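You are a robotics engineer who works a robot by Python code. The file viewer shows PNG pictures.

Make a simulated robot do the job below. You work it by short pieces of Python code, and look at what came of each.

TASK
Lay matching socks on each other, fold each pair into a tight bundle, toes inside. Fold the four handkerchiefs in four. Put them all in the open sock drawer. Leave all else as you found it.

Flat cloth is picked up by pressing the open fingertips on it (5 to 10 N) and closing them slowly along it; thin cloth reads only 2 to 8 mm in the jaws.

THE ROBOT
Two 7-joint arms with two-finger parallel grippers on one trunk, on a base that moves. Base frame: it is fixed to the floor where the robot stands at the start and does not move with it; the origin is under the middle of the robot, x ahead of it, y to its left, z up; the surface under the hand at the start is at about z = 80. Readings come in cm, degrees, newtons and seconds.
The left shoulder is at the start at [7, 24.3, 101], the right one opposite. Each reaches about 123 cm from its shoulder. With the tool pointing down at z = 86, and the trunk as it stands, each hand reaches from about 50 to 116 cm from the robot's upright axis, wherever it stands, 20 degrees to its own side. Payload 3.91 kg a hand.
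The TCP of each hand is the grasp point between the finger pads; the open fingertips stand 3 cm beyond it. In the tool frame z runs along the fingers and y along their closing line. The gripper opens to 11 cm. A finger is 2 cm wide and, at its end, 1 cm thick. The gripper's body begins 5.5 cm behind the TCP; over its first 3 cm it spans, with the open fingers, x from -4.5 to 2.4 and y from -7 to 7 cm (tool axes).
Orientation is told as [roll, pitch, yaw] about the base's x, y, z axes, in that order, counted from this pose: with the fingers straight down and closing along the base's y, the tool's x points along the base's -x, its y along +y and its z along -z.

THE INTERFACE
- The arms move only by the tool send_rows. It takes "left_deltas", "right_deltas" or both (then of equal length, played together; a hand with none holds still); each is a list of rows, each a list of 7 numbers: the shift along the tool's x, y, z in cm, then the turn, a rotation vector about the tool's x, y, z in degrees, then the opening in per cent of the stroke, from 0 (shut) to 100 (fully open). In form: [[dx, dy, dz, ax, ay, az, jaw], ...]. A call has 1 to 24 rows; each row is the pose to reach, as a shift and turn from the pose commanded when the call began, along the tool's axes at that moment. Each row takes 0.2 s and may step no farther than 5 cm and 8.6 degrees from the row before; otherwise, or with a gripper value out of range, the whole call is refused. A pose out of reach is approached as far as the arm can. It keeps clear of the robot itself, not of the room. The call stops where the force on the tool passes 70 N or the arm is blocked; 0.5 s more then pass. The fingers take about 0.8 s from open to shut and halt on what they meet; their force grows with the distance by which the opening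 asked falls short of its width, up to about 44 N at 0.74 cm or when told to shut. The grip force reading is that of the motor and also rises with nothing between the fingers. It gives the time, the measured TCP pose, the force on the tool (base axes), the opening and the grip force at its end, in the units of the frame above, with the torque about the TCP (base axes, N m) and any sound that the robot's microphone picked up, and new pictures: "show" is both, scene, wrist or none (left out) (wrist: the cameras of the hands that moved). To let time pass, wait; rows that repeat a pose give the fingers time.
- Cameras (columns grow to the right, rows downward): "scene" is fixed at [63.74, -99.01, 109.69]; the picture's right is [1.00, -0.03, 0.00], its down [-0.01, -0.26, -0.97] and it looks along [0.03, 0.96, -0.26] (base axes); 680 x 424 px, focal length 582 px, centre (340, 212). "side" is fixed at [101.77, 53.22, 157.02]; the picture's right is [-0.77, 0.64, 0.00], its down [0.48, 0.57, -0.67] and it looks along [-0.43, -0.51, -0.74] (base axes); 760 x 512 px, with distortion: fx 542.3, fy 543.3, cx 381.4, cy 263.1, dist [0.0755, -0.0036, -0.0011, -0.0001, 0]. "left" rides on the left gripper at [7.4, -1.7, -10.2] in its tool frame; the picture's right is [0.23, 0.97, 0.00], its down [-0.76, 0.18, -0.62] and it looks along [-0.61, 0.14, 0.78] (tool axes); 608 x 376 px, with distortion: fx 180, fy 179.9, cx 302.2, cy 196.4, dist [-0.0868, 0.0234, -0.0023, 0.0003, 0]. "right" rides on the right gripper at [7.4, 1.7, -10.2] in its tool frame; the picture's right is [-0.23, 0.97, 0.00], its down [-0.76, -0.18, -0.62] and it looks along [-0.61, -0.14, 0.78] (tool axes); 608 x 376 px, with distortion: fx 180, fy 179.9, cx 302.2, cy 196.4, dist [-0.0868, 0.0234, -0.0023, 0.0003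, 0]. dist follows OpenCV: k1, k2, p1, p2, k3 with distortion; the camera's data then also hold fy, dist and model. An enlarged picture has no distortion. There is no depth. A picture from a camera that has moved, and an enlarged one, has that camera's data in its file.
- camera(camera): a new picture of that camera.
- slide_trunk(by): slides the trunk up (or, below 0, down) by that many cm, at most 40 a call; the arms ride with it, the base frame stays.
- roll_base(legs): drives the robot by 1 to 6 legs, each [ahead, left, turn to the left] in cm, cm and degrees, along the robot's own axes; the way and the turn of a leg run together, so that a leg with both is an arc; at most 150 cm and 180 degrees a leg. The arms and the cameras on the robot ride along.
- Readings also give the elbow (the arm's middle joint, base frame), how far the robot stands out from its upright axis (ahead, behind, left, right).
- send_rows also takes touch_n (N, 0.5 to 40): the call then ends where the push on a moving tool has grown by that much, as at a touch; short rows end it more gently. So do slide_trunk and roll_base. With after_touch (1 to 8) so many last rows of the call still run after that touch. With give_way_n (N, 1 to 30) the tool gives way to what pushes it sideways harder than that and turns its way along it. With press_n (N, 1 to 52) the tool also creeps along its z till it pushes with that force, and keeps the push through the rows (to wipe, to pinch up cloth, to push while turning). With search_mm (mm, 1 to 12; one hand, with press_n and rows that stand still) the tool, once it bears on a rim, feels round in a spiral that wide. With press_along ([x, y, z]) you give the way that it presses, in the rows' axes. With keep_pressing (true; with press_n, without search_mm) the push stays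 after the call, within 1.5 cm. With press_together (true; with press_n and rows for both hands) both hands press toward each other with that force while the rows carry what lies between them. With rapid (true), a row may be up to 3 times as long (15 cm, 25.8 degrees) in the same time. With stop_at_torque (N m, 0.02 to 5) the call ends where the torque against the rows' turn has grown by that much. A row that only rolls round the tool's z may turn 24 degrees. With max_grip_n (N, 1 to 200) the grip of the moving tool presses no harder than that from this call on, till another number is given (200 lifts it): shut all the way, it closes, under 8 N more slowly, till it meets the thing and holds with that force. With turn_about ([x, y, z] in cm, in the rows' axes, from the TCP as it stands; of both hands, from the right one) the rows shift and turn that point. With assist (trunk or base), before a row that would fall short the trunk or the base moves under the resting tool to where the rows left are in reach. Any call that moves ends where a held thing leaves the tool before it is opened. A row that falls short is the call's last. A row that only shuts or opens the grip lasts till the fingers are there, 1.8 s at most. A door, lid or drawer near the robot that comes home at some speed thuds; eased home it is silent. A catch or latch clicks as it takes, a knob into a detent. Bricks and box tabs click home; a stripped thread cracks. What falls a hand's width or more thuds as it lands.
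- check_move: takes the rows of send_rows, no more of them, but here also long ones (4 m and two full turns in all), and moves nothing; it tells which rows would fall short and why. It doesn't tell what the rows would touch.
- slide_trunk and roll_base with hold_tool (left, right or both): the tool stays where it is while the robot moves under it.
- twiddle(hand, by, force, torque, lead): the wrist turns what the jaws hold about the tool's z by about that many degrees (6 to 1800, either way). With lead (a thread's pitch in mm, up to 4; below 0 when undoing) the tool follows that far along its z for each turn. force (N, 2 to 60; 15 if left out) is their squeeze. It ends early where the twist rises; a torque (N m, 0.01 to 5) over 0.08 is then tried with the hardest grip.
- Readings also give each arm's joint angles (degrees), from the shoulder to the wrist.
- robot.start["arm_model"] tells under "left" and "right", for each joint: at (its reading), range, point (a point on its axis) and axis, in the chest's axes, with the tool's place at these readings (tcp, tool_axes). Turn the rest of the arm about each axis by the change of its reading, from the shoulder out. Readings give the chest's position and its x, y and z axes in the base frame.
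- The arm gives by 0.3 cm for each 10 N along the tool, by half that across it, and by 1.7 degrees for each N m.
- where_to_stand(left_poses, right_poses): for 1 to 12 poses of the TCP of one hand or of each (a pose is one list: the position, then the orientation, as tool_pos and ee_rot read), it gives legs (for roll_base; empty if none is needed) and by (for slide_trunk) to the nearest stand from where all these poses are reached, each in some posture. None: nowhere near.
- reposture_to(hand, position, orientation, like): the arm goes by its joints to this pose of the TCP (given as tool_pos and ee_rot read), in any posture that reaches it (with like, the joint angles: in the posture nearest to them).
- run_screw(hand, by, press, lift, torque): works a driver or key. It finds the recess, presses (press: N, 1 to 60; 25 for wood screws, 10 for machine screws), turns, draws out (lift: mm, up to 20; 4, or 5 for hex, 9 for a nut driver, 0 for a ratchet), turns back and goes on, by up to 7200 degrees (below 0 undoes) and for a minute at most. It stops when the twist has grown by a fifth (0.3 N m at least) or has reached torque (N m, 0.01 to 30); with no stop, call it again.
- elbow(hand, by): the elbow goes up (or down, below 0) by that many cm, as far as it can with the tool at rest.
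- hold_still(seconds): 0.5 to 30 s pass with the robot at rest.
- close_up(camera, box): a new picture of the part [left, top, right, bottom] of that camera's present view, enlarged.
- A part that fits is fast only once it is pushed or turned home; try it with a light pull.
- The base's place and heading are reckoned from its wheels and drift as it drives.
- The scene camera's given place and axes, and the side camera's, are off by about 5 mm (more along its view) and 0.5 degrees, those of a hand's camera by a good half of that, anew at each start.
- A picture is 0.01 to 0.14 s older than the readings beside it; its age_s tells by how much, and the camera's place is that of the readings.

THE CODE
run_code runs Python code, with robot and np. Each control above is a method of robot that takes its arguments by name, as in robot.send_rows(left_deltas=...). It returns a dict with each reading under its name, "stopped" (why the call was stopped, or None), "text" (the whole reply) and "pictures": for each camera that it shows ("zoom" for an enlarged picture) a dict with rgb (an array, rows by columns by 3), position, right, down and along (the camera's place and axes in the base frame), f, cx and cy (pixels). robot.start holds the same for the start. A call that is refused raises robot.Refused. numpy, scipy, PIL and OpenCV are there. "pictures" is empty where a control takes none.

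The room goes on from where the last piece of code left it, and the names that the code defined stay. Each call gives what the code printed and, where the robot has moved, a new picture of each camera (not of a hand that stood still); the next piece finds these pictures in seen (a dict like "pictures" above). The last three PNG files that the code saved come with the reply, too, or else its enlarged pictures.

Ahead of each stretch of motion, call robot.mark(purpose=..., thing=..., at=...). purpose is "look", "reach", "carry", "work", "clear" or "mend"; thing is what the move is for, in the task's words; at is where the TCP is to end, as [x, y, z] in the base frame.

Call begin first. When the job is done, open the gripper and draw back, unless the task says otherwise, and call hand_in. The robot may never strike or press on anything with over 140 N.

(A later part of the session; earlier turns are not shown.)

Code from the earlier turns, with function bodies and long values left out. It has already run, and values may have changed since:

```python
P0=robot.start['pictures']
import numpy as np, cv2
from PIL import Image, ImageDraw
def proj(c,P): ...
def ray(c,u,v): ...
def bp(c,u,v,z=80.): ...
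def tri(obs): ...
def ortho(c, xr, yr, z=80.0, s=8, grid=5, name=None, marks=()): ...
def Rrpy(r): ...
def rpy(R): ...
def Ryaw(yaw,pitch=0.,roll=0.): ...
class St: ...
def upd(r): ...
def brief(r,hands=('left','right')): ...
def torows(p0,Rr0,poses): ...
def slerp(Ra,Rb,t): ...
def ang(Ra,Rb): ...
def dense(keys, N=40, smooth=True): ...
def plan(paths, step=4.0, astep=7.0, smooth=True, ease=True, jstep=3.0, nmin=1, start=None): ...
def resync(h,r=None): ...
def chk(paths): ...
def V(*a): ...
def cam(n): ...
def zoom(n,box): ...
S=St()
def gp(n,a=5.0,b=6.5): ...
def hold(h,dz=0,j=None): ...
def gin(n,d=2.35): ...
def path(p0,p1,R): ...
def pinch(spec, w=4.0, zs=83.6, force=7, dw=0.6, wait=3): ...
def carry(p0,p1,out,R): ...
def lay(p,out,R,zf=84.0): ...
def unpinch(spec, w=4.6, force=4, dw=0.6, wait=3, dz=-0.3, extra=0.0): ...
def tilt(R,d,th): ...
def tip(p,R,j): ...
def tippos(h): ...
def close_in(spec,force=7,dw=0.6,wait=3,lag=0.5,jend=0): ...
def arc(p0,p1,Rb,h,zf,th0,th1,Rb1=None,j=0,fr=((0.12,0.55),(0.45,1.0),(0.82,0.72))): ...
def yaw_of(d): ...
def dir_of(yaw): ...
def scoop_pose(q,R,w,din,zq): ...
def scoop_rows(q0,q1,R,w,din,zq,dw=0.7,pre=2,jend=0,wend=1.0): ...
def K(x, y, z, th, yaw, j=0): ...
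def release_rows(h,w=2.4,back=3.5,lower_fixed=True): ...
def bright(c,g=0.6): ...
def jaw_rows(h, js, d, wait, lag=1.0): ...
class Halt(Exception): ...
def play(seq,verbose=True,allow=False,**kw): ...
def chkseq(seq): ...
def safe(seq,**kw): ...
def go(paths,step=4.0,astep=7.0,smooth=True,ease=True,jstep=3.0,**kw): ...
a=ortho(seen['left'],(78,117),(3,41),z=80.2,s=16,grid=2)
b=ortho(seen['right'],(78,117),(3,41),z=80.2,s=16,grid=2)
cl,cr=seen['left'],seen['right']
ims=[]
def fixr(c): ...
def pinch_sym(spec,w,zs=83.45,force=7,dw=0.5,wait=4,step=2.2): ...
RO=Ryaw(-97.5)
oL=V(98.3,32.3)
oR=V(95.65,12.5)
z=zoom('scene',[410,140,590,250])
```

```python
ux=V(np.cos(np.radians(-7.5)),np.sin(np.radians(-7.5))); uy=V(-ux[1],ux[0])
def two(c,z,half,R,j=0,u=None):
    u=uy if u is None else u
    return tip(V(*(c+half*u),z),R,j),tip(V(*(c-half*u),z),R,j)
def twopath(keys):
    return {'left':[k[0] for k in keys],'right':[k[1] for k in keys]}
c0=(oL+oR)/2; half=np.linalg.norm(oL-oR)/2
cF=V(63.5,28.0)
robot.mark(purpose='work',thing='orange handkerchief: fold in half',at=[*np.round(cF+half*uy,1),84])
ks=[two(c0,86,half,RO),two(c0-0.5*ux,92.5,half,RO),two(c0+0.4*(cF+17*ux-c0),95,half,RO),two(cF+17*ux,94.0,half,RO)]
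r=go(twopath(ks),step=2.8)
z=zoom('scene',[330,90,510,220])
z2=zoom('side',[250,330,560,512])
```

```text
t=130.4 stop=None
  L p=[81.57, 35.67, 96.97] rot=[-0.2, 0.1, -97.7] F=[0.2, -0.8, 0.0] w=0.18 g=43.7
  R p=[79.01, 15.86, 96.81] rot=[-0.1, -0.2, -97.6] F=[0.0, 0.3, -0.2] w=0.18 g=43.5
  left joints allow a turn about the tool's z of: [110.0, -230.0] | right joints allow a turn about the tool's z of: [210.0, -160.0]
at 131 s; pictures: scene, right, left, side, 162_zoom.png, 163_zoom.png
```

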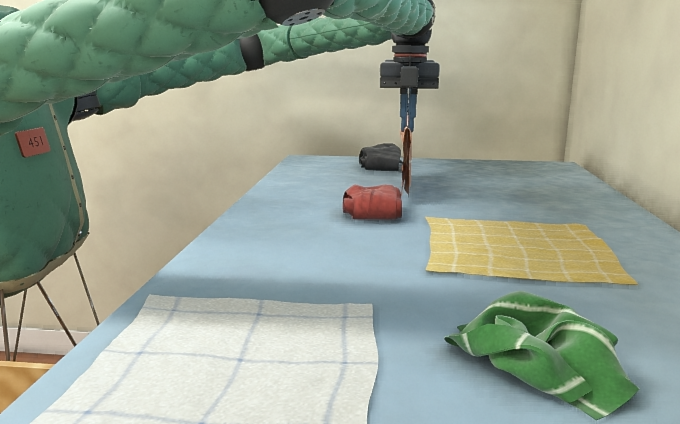

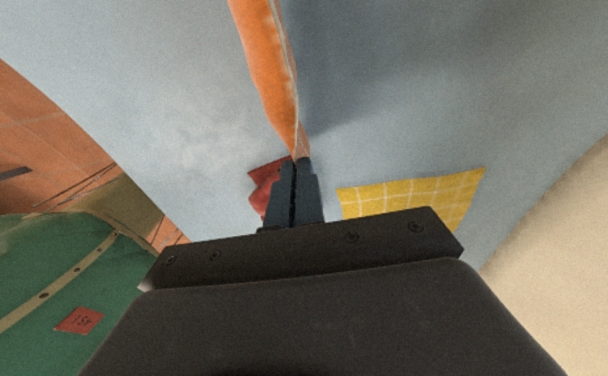

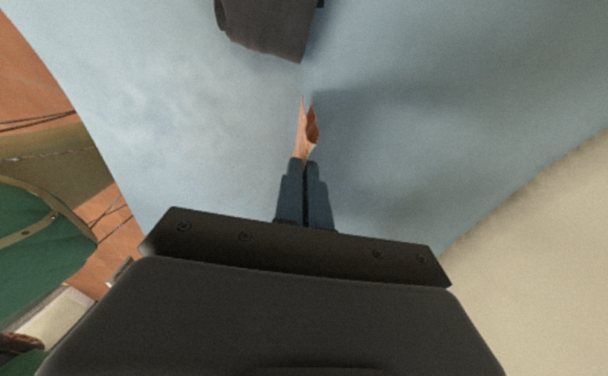

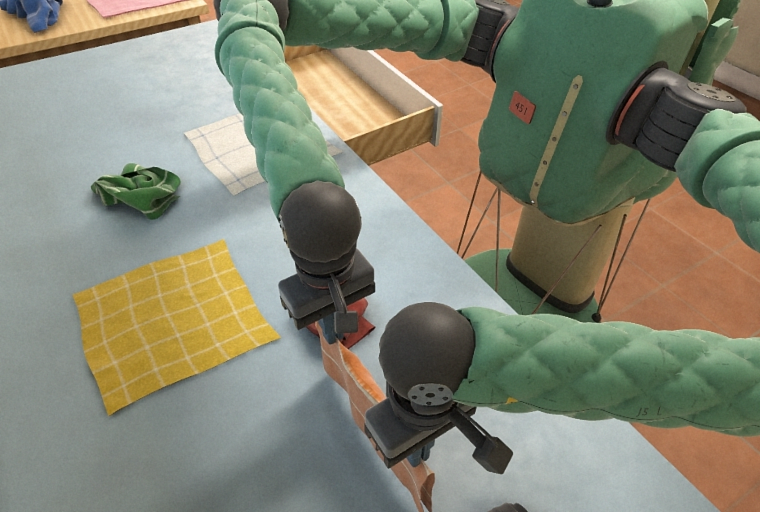

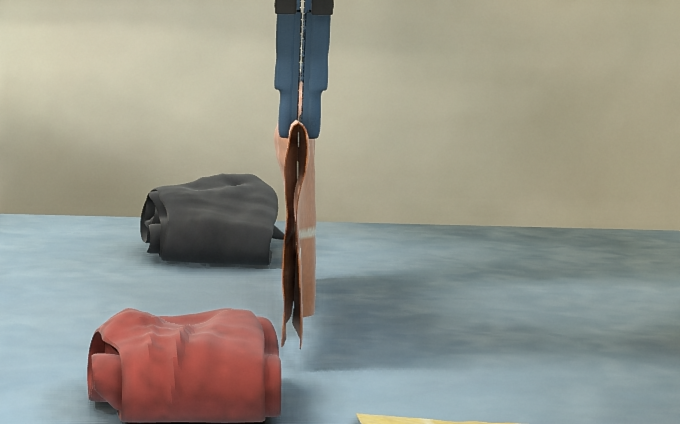

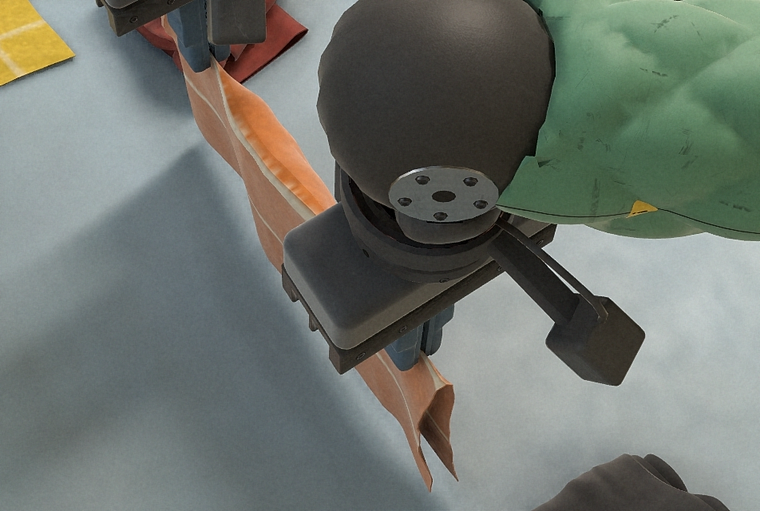

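```python
def laykeys(c,d,Rb,L=12.0,ztab=80.0,th=30,side=V(0,0),drag=2.7):
    # c: start xy, d: unit laying direction; list of (xy,z,R)
    pts=[(1.5,L-0.5,0.0),(0.42*L,0.71*L,0.2),(0.79*L,0.44*L,0.55),(L+0.55*drag,0.22*L,0.88),(L+1.3+drag,1.0,1.0)]
    return [(c+s*d+side*min(1,s/6),ztab+z,tilt(Rb,-d,th*f)) for s,z,f in pts]
cs=(tippos('left')[:2]+tippos('right')[:2])/2
ks=[two(c,z,half,R) for c,z,R in laykeys(cs,-ux,RO,side=1.0*uy)]
r=go(twopath(ks),step=1.8)
z=zoom('scene',[290,130,470,230])
z2=zoom('side',[330,300,580,512])
```

```text
t=135.5 stop=None
  L p=[64.33, 38.99, 83.48] rot=[29.7, 0.1, -97.5] F=[-0.7, -0.6, -1.3] w=0.18 g=44.1
  R p=[61.76, 19.1, 83.37] rot=[29.8, -0.2, -97.5] F=[0.2, 0.9, 0.5] w=0.18 g=44.3
  left joints allow a turn about the tool's z of: [130.0, -210.0] | right joints allow a turn about the tool's z of: [160.0, -200.0]
at 136 s; pictures: scene, right, left, side, 167_zoom.png, 168_zoom.png
```

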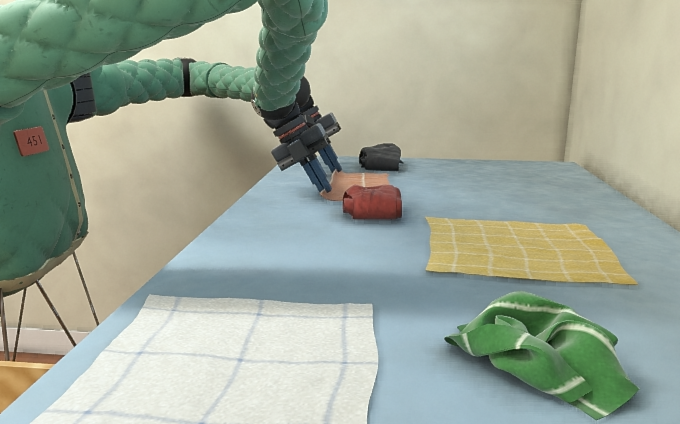

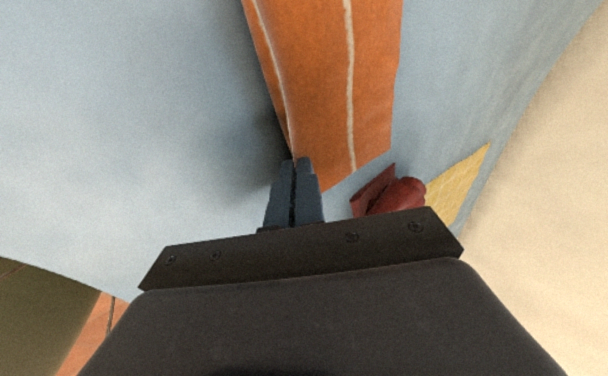

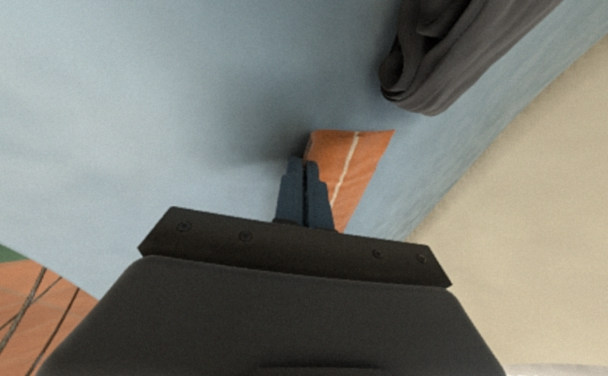

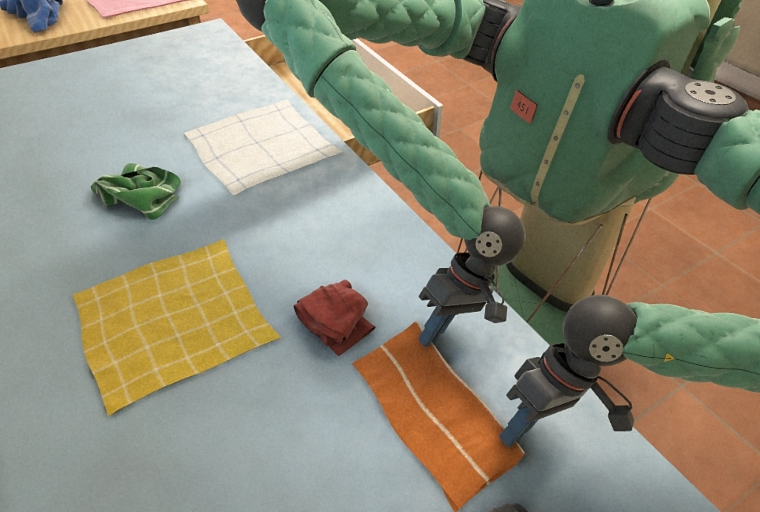

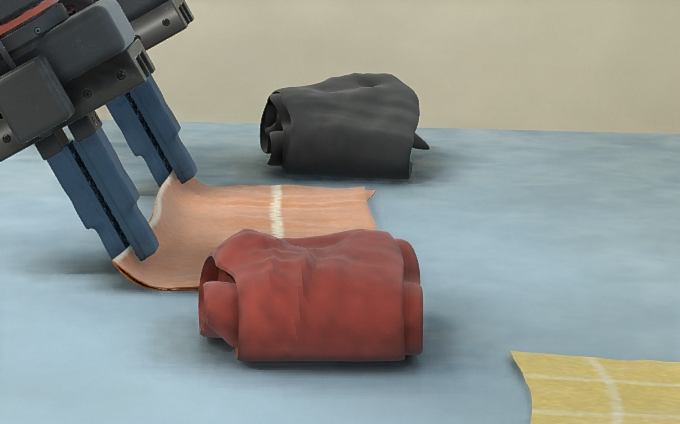

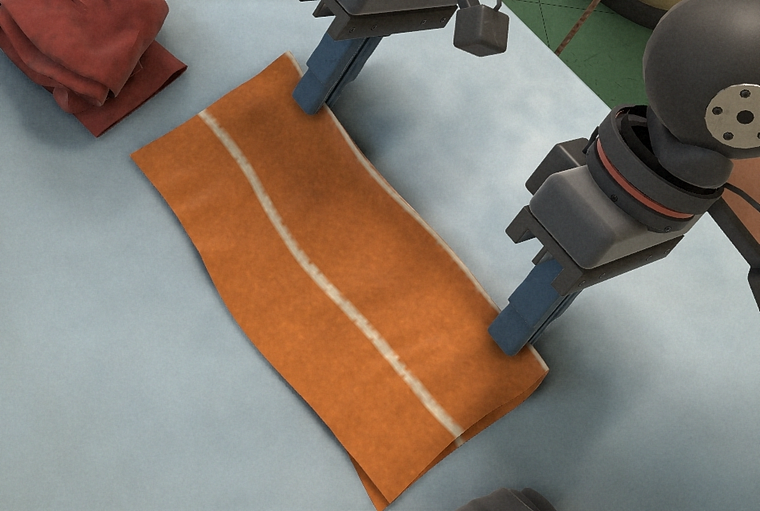

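```python
def rel2(hands,w=1.8,back=3.0):
    out={};kbs={}
    for h in hands:
        Rc=S.cR[h]; tp=S.cp[h]+3*Rc[:,2]
        yup=Rc[:,1] if Rc[2,1]>0 else -Rc[:,1]
        o=(w-0.2)/2*0.8
        p=tip(tp+o*yup,Rc,w); out[h]=[p,p]
        kbs[h]=tip(tp+o*yup-back*Rc[:,2],Rc,w)
    return out,kbs
robot.mark(purpose='clear',thing='orange handkerchief',at=[70.5,27.5,91])
s1,kb=rel2(('left','right'))
RY=Ryaw(-7.5)
s2=plan({'left':[kb['left'],(V(66,46,94),tilt(Ryaw(-97),ux,10),3),(V(72,52,100),Ryaw(-97),3.6)],
         'right':[kb['right'],(V(64,21,91),tilt(Ryaw(-60),ux,12),3),(V(70.3,27.5,91),RY,3.6)]},start={h:s1[h][-1] for h in s1},step=3,astep=8)
r=safe({h:s1[h]+s2[h] for h in s1})
z2=zoom('side',[330,300,580,512])
a=ortho(fixr(seen['right']),(58,82),(10,46),z=80.4,s=18,grid=2)
b=ortho(z2,(58,82),(10,46),z=80.4,s=18,grid=2)
Image.fromarray(np.hstack([a,b])).save('a.png')
```

```text
t=140.1 stop=None
  L p=[71.92, 52.03, 99.95] rot=[0.1, 0.1, -97.2] F=[-0.1, -0.4, 0.0] w=3.39 g=0.1
  R p=[70.31, 27.52, 90.71] rot=[0.0, 0.0, -7.6] F=[-0.1, 0.3, 0.2] w=3.56 g=0.1
  left joints allow a turn about the tool's z of: [100.0, -240.0] | right joints allow a turn about the tool's z of: [280.0, -80.0]
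at 140 s; pictures: scene, right, left, side, a.png
```

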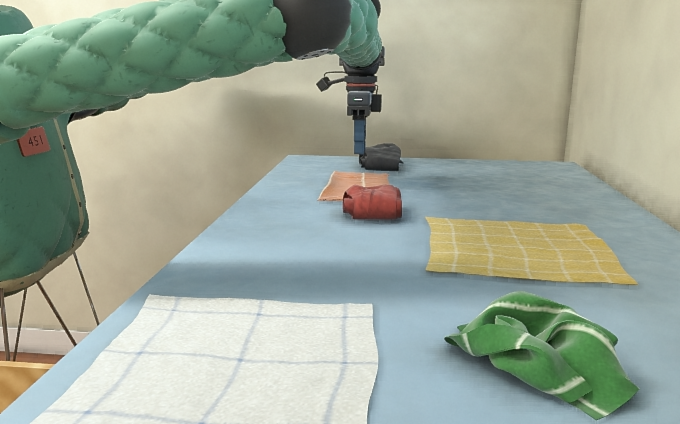

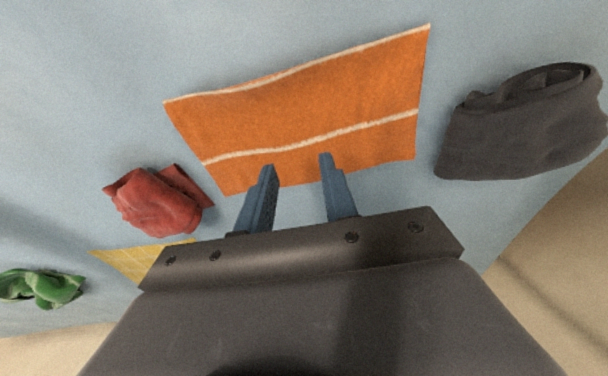

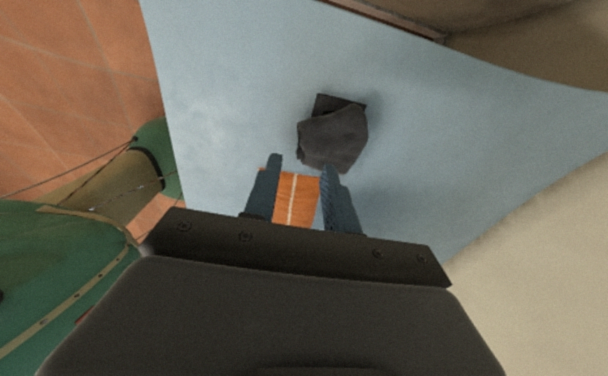

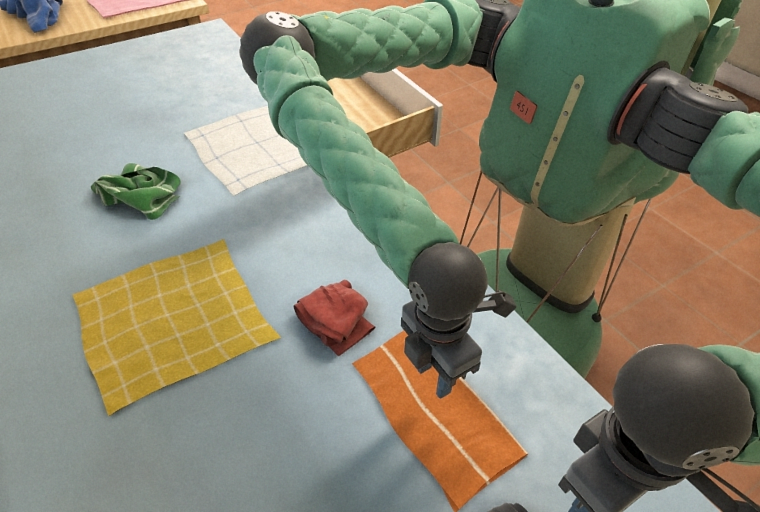

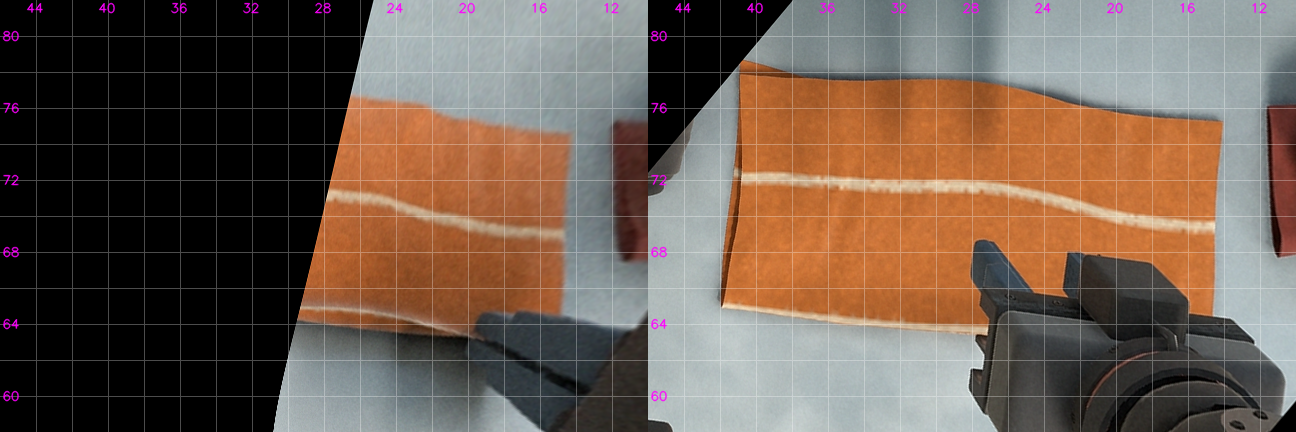

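```python
c=fixr(seen['right'])
Q=np.array([bp(c,*uv,80.4)[:2] for uv in [(163.5,101),(429,23.5),(415,159),(225.5,197)]]); print(np.round(Q,2),Q.mean(0))
a=ortho(c,(58,82),(10,46),z=80.4,s=22,grid=2,name='a.png',marks=list(Q)+[Q.mean(0)])
```

```text
[[61.25 15.43]
 [64.81 41.72]
 [78.13 40.5 ]
 [74.79 14.02]] [69.74572289 27.91597136]
at 140 s; pictures: a.png
```

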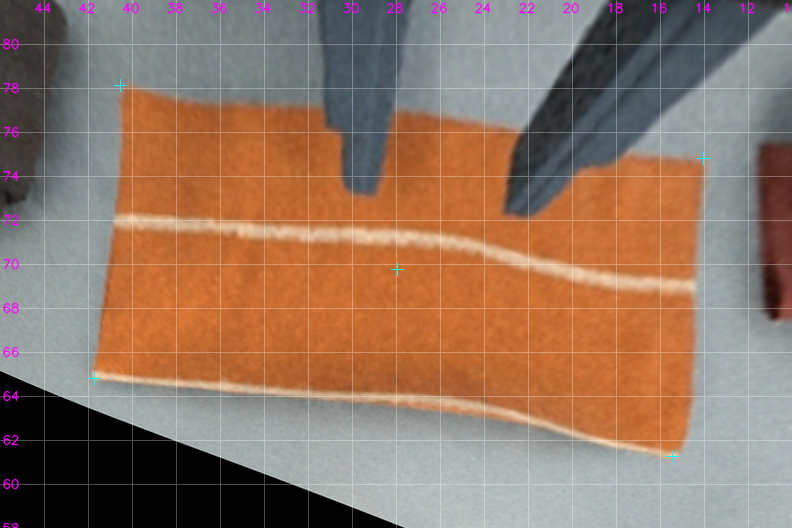

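```python
RY=Ryaw(-6.5)
robot.mark(purpose='reach',thing='orange handkerchief',at=[70.2,27.8,83.2])
r=pinch_sym({'right':(V(70.2,27.8),RY)},4.0,zs=83.6,force=8)
z2=zoom('side',[330,300,580,512])
zr=zoom('right',[110,20,480,250])
```

```text
t=145.3 stop=None
  R p=[70.23, 27.86, 83.14] rot=[0.0, -0.1, -6.6] F=[-0.6, -0.3, 7.3] w=0.18 g=44.1
  right joints allow a turn about the tool's z of: [280.0, -80.0]
at 145 s; pictures: scene, right, side, 177_zoom.png, 178_zoom.png
```

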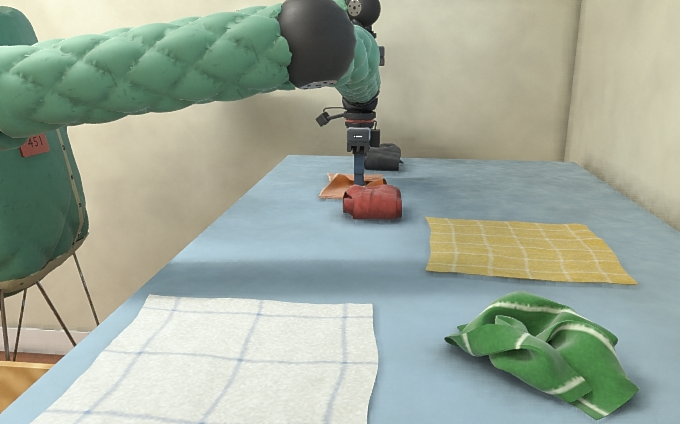

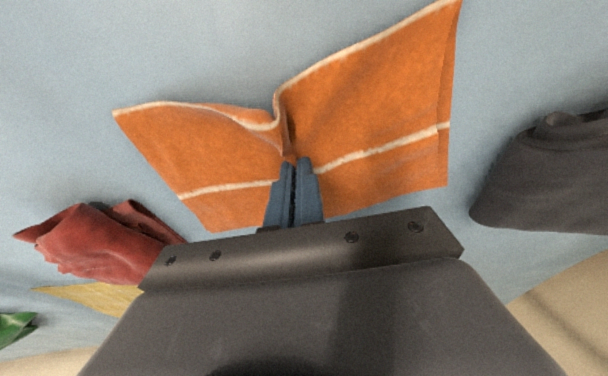

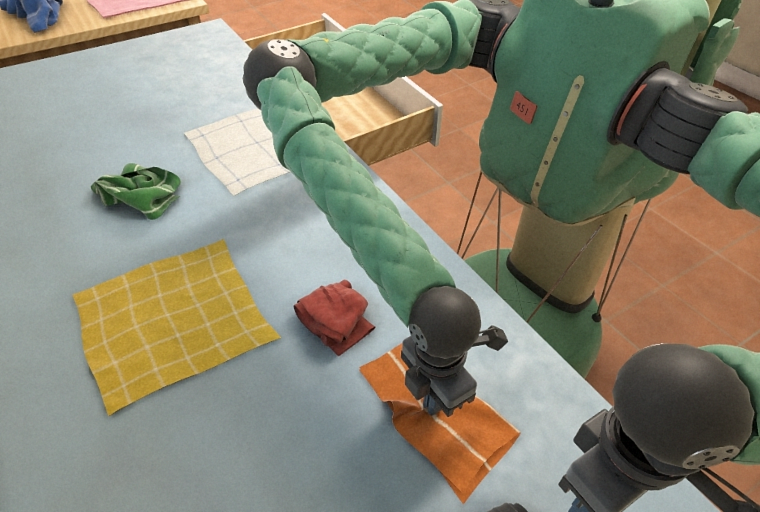

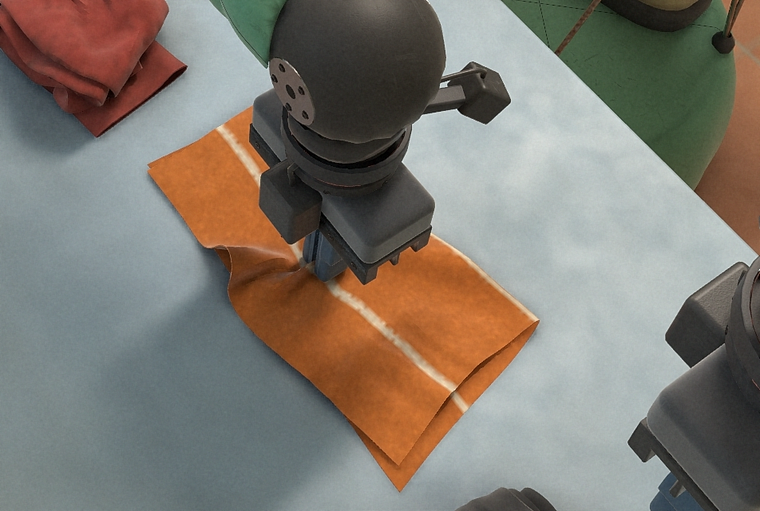

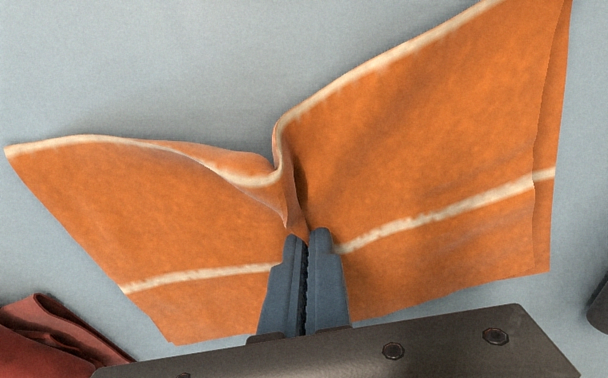

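```python
z=zoom('scene',[305,155,415,223])
z2=zoom('side',[360,370,480,450])
zl=zoom('left',[240,130,360,230])
```

```text
at 145 s; pictures: 180_zoom.png, 181_zoom.png, 182_zoom.png
```

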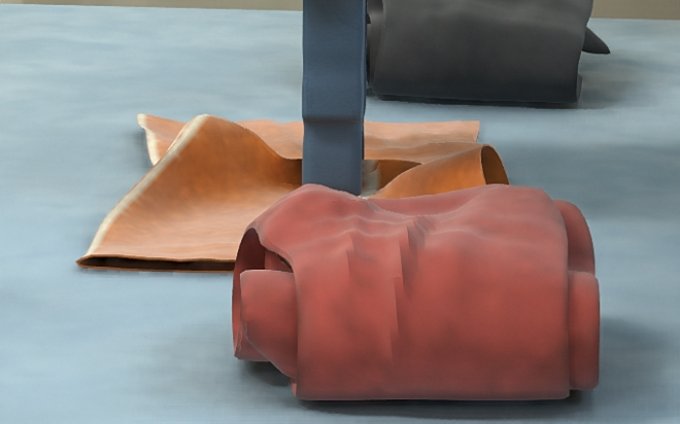

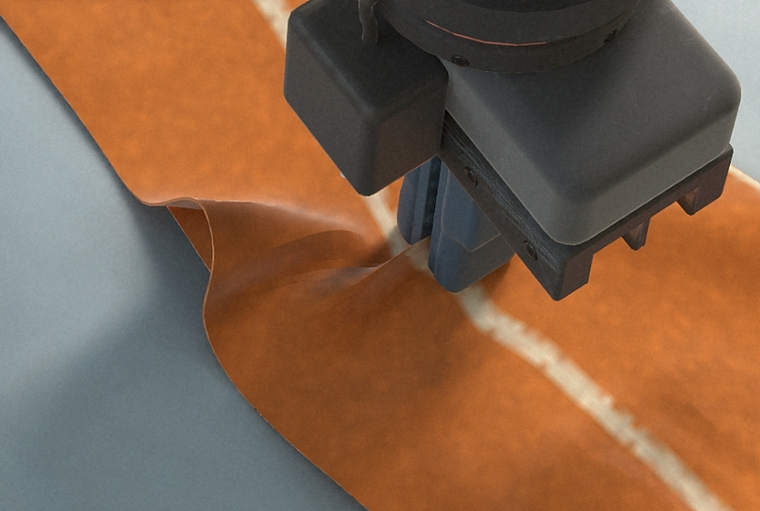

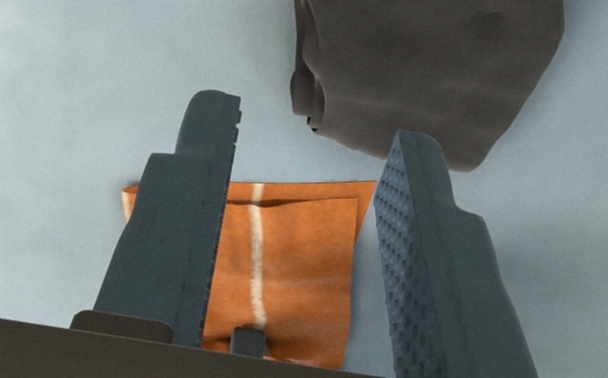

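```python
z2=zoom('side',[340,320,540,512])
a=ortho(z2,(58,82),(10,46),z=80.4,s=22,grid=2,marks=[q+V(0.5,0.1) for q in Q])
b=ortho(fixr(zr),(58,82),(10,46),z=80.4,s=22,grid=2,marks=list(Q))
Image.fromarray(np.hstack([a,b])).save('a.png')
```

```text
at 145 s; pictures: a.png
```

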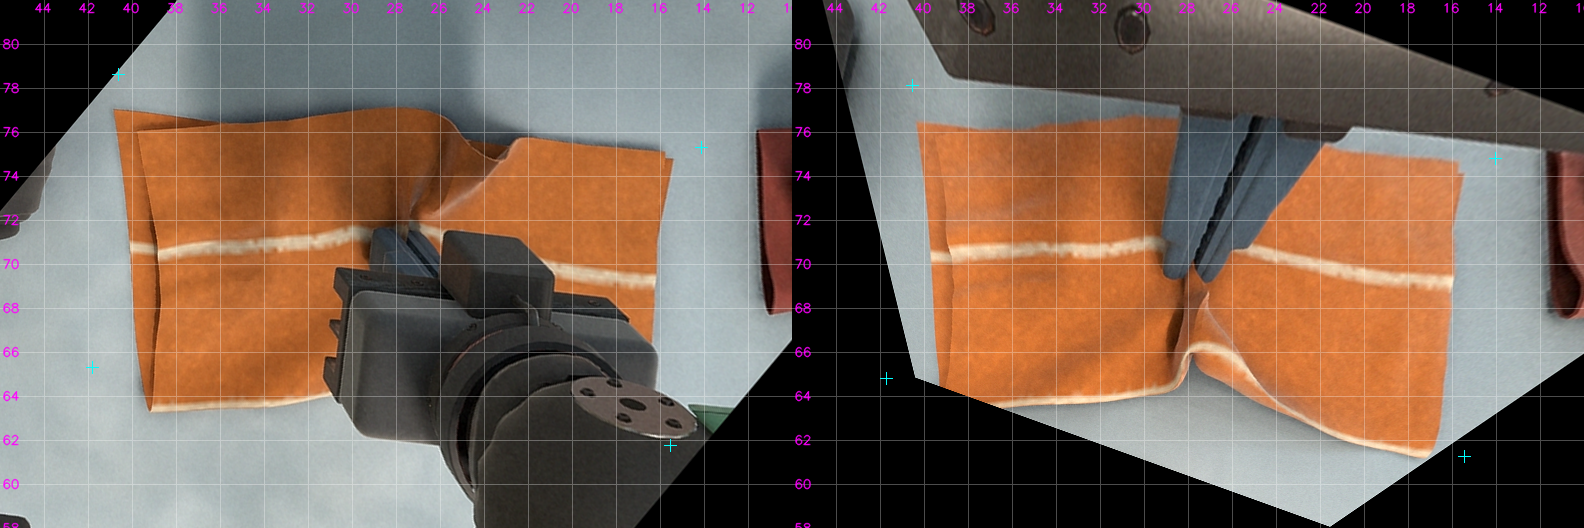

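```python
robot.mark(purpose='work',thing='orange handkerchief: fold in four',at=[70.2,27.8,88])
r=go({'right':[(S.cp['right']+V(0,0,5),S.cR['right'],0)]},step=1.8)
z=zoom('scene',[305,145,415,213])
z2=zoom('side',[340,340,540,512])
zl=zoom('left',[240,130,360,230])
```

```text
t=146.5 stop=None
  R p=[70.18, 27.82, 87.83] rot=[0.0, -0.1, -6.6] F=[0.0, 0.1, 0.0] w=0.18 g=43.5
  right joints allow a turn about the tool's z of: [280.0, -80.0]
at 147 s; pictures: scene, right, side, 186_zoom.png, 187_zoom.png, 188_zoom.png
```

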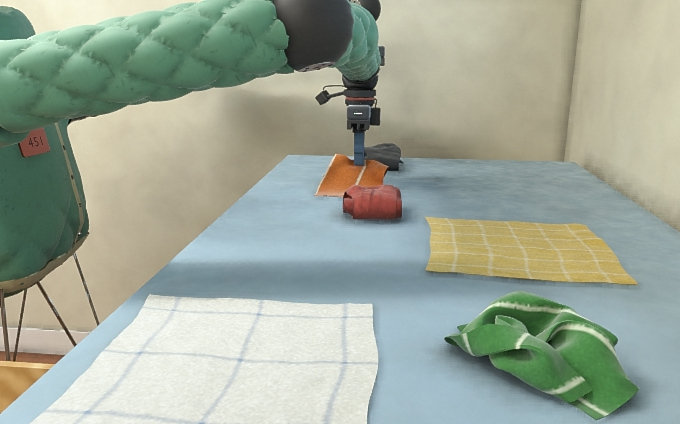

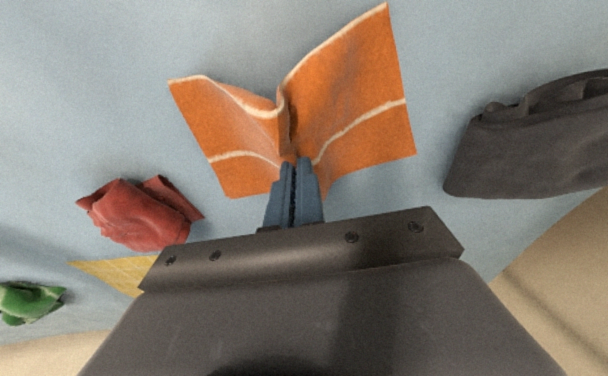

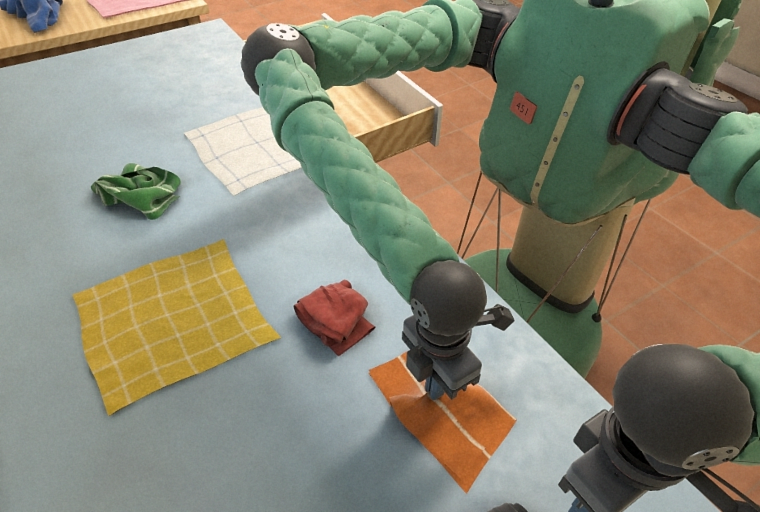

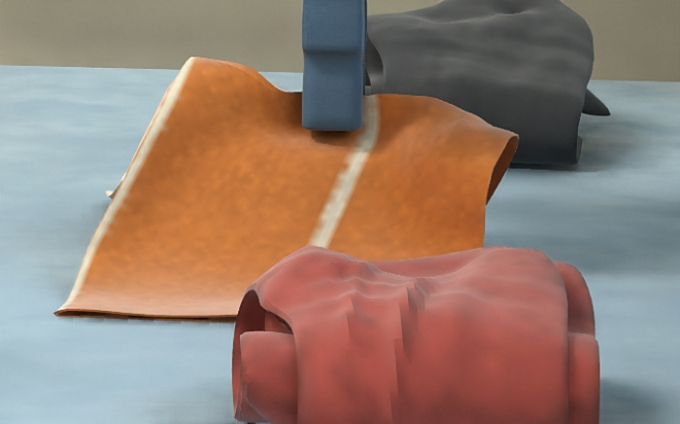

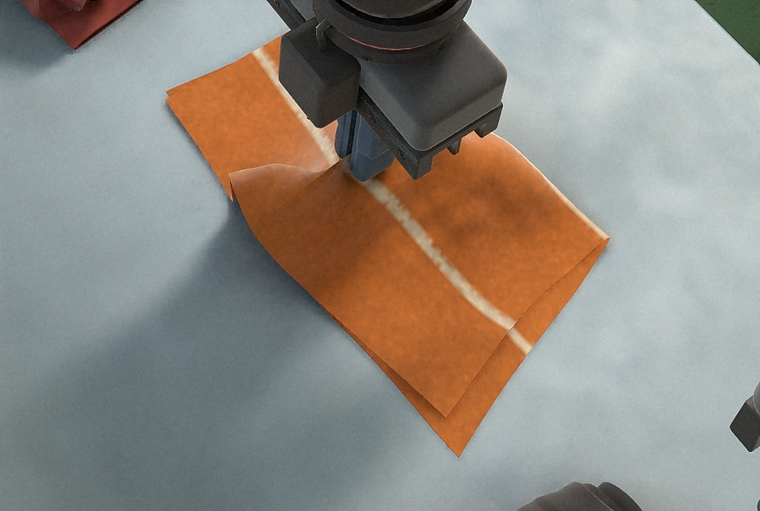

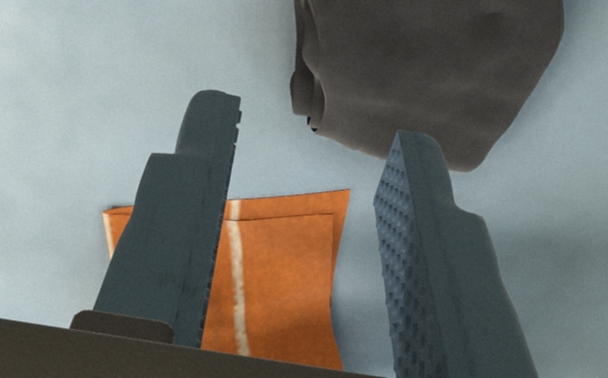

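```python
for n,uv in dict(botL=(459,457),topL=(447,417),topR=(167,91),botR=(166,98),creaseL=(609,239)).items(): print(n,np.round(bp(z2,*uv,80.3),1))
z3=zoom('side',[365,360,475,434])
zr=zoom('right',[150,0,450,200])
```

```text
botL [75.7 40.2 80.3]
topL [74.8 38.6 80.3]
topR [73.8 16.8 80.3]
botR [74.1 17.1 80.3]
creaseL [62.2 37.6 80.3]
at 147 s; pictures: 190_zoom.png, 191_zoom.png
```

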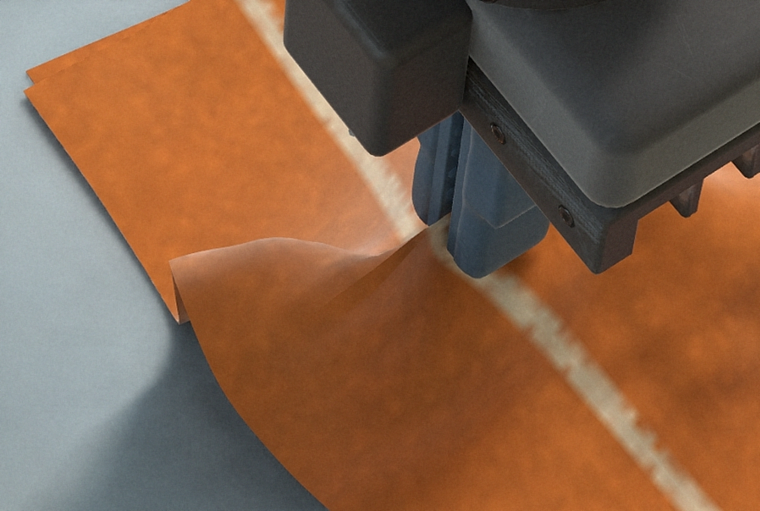

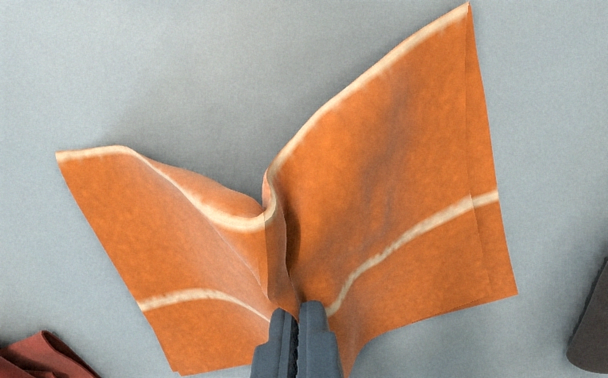

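```python
r=go({'right':[tip(V(70.0,27.8,91),RY,0),tip(V(68,28.5,94.3),RY,0),tip(V(60,30.5,94.0),RY,0)]},step=2.2)
z=zoom('scene',[250,100,430,213])
z2=zoom('side',[400,320,620,480])
zr=zoom('right',[200,60,400,220])
```

```text
t=149.1 stop=None
  R p=[59.95, 30.46, 96.83] rot=[0.0, -0.1, -6.6] F=[0.1, 0.2, -0.3] w=0.18 g=43.2
  right joints allow a turn about the tool's z of: [260.0, -90.0]
at 149 s; pictures: scene, right, side, 194_zoom.png, 195_zoom.png, 196_zoom.png
```

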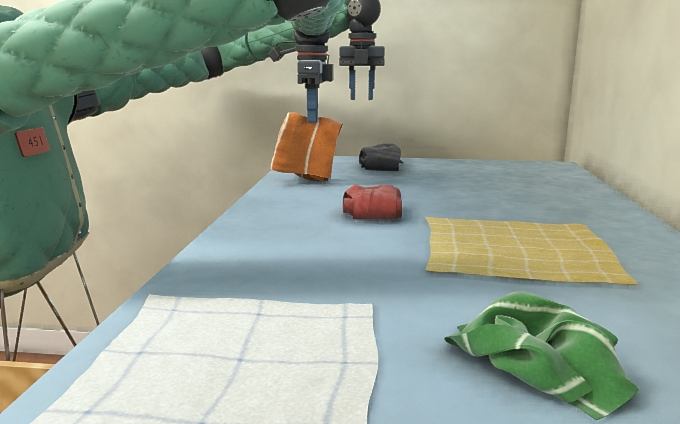

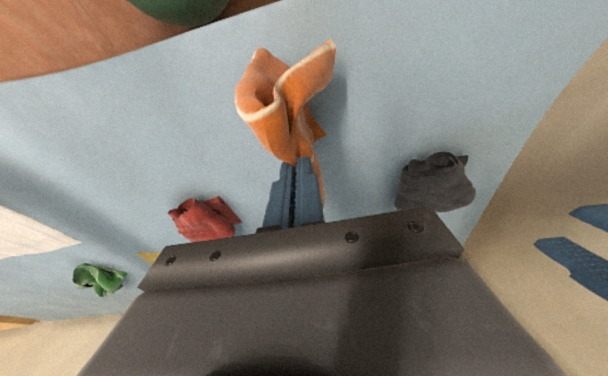

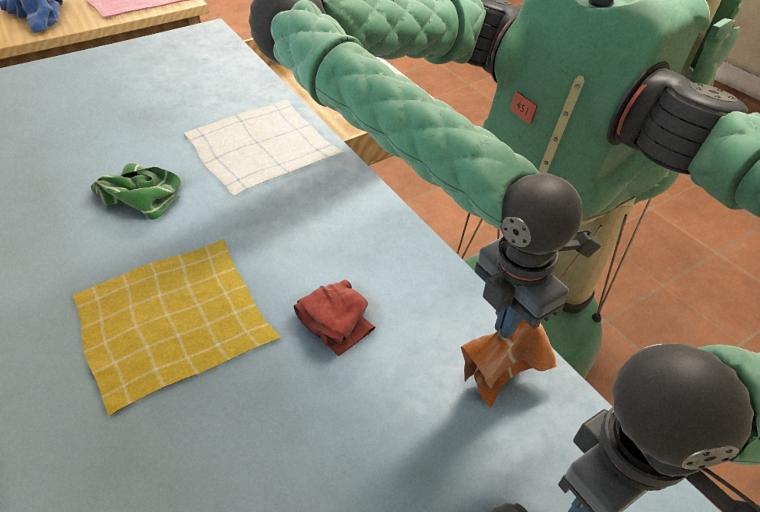

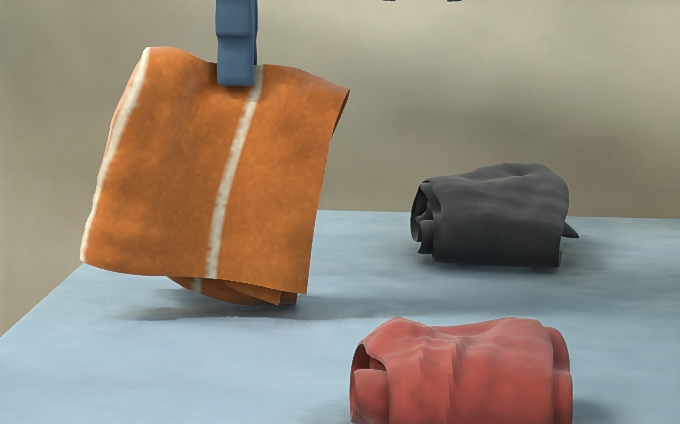

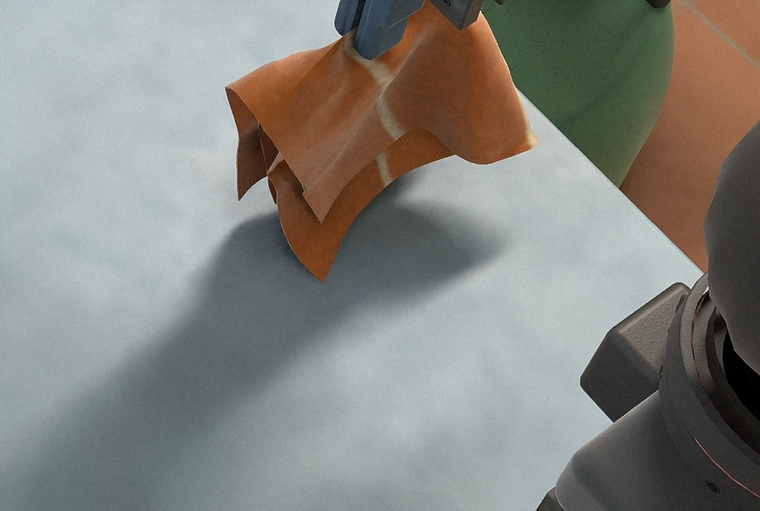

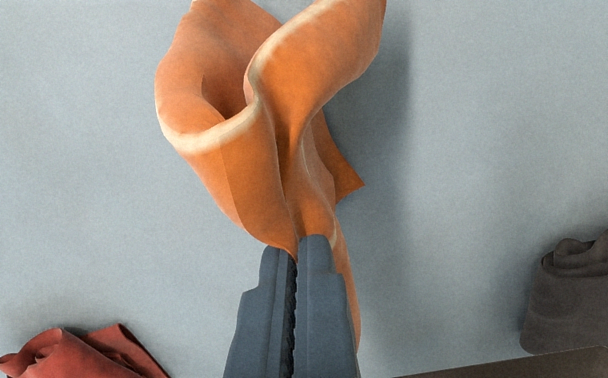

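```python
cs=tippos('right')[:2]; d=-dir_of(-6.5)
Rp=tilt(RY,ux,7)
robot.mark(purpose='work',thing='orange handkerchief: fold in four',at=[57.8,11,83.7])
lk=laykeys(cs,d,RY,L=12.5,drag=3.5)
ks=[tip(V(*c,z+(0.2 if i==4 else 0)),tilt(R,ux,[6,7,6,3,0][i]),0) for i,(c,z,R) in enumerate(lk)]
r=go({'right':ks},step=1.8)
z=zoom('scene',[240,140,400,240])
z2=zoom('side',[380,270,560,430])
zr=zoom('right',[230,20,480,230])
```

```text
t=152.6 stop=None
  R p=[57.82, 11.72, 83.77] rot=[30.0, 0.0, -6.3] F=[0.2, 0.8, 1.0] w=0.18 g=44.0
  right joints allow a turn about the tool's z of: [250.0, -90.0]
at 153 s; pictures: scene, right, side, 200_zoom.png, 201_zoom.png, 202_zoom.png
```

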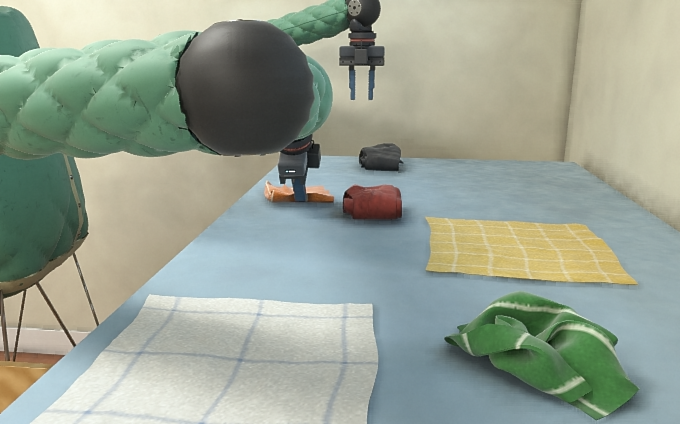

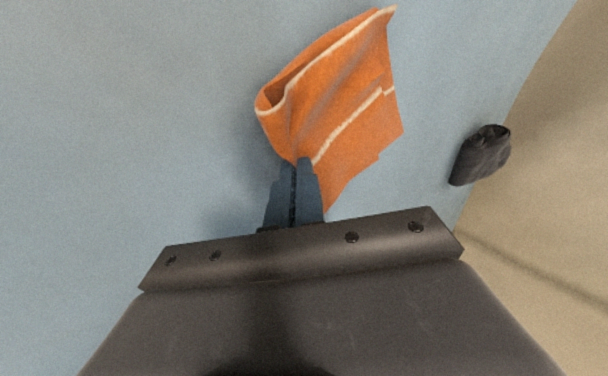

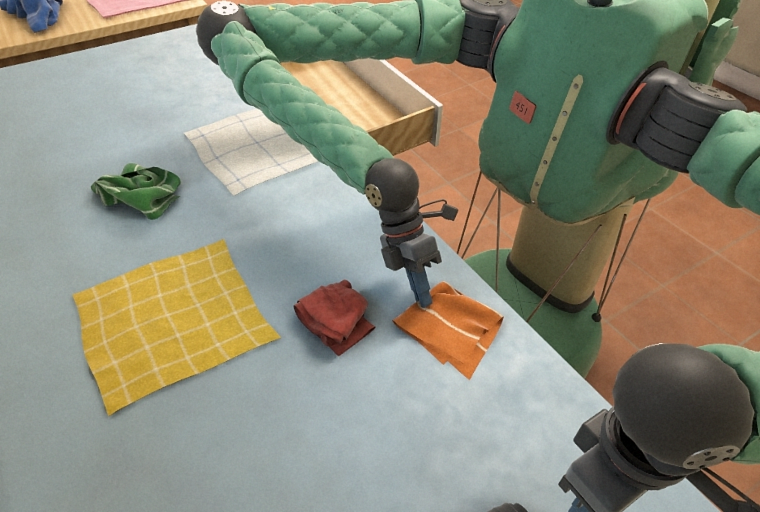

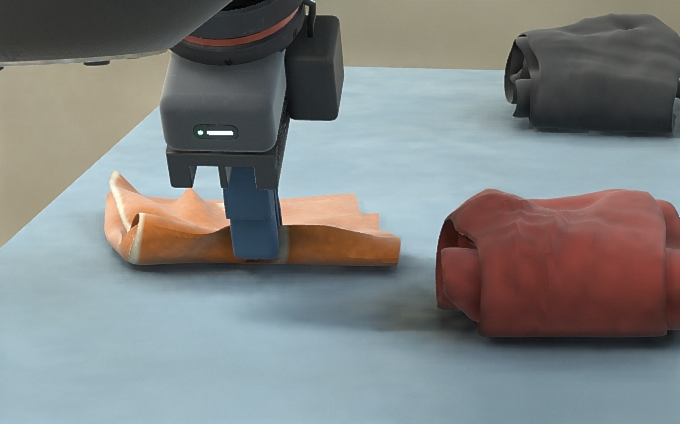

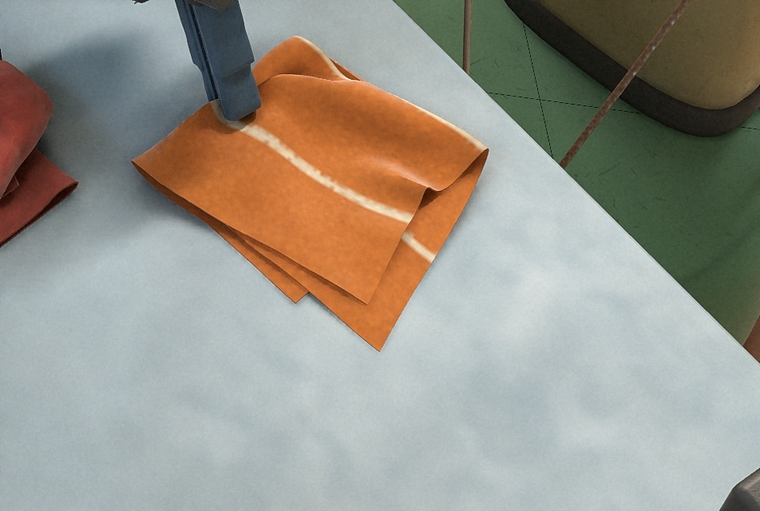

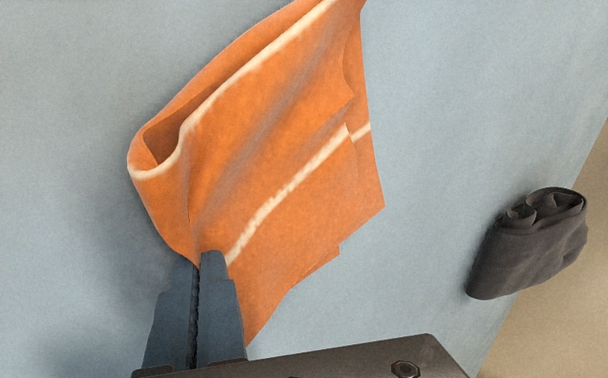

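```python
ortho(z2,(46,70),(6,32),z=80.5,s=30,grid=2,name='a.png')
for n,uv in dict(top=(367,304),second=(380,351),third=(297,303),creaseEnd=(488,150),spineFar=(132,161),spineNear=(298,37)).items(): print(n,np.round(bp(z2,*uv,80.5),1))
```

```text
top [61.3 26.2 80.5]
second [62.8 28.5 80.5]
third [64.  23.9 80.5]
creaseEnd [49.4 23.7 80.5]
spineFar [64.6 11.9 80.5]
spineNear [51.7 11.4 80.5]
at 153 s; pictures: a.png
```

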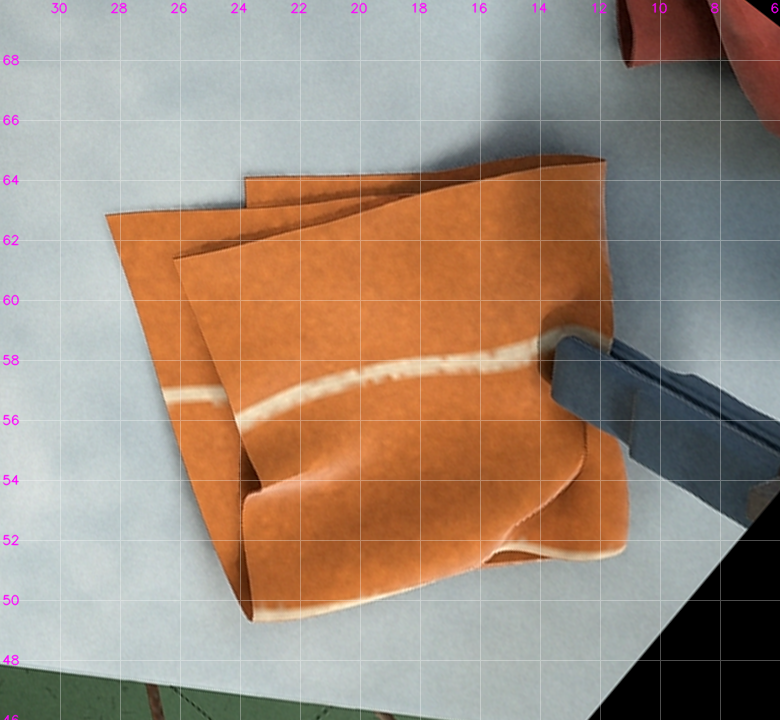

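```python
robot.mark(purpose='mend',thing='orange handkerchief: reopen the skewed second fold',at=[50.5,22,90])
s1,kb=rel2(('right',))
s1['left']=[(S.cp['left'],S.cR['left'],S.cj['left'])]*2
s2=plan({'right':[kb['right'],(V(58,3,92),tilt(Ryaw(-35),-d,15),2.5),(V(58,-4,95),Ryaw(-70),3)],
         'left':[(V(68,47,100),Ryaw(-95),3.4),(V(58,32,96),Ryaw(-88),3.2),(V(50.8,21.5,90),Ryaw(-82),3.0)]},start={h:s1[h][-1] for h in s1},step=3.5,astep=8)
r=safe({h:s1[h]+s2[h] for h in s1})
z=zoom('scene',[240,150,360,225])
zl=zoom('left',[190,80,420,230])
z2=zoom('side',[380,270,560,430])
```

```text
t=156.0 stop=None
  R p=[58.03, -4.06, 94.94] rot=[0.1, -0.2, -69.9] F=[-0.1, 0.2, -0.1] w=2.97 g=0.1
  L p=[50.72, 21.54, 89.96] rot=[0.1, 0.2, -82.1] F=[0.1, 0.0, 0.1] w=3.08 g=0.1
  left joints allow a turn about the tool's z of: [170.0, -180.0] | right joints allow a turn about the tool's z of: [230.0, -150.0]
at 156 s; pictures: scene, right, left, side, 206_zoom.png, 207_zoom.png, 208_zoom.png
```

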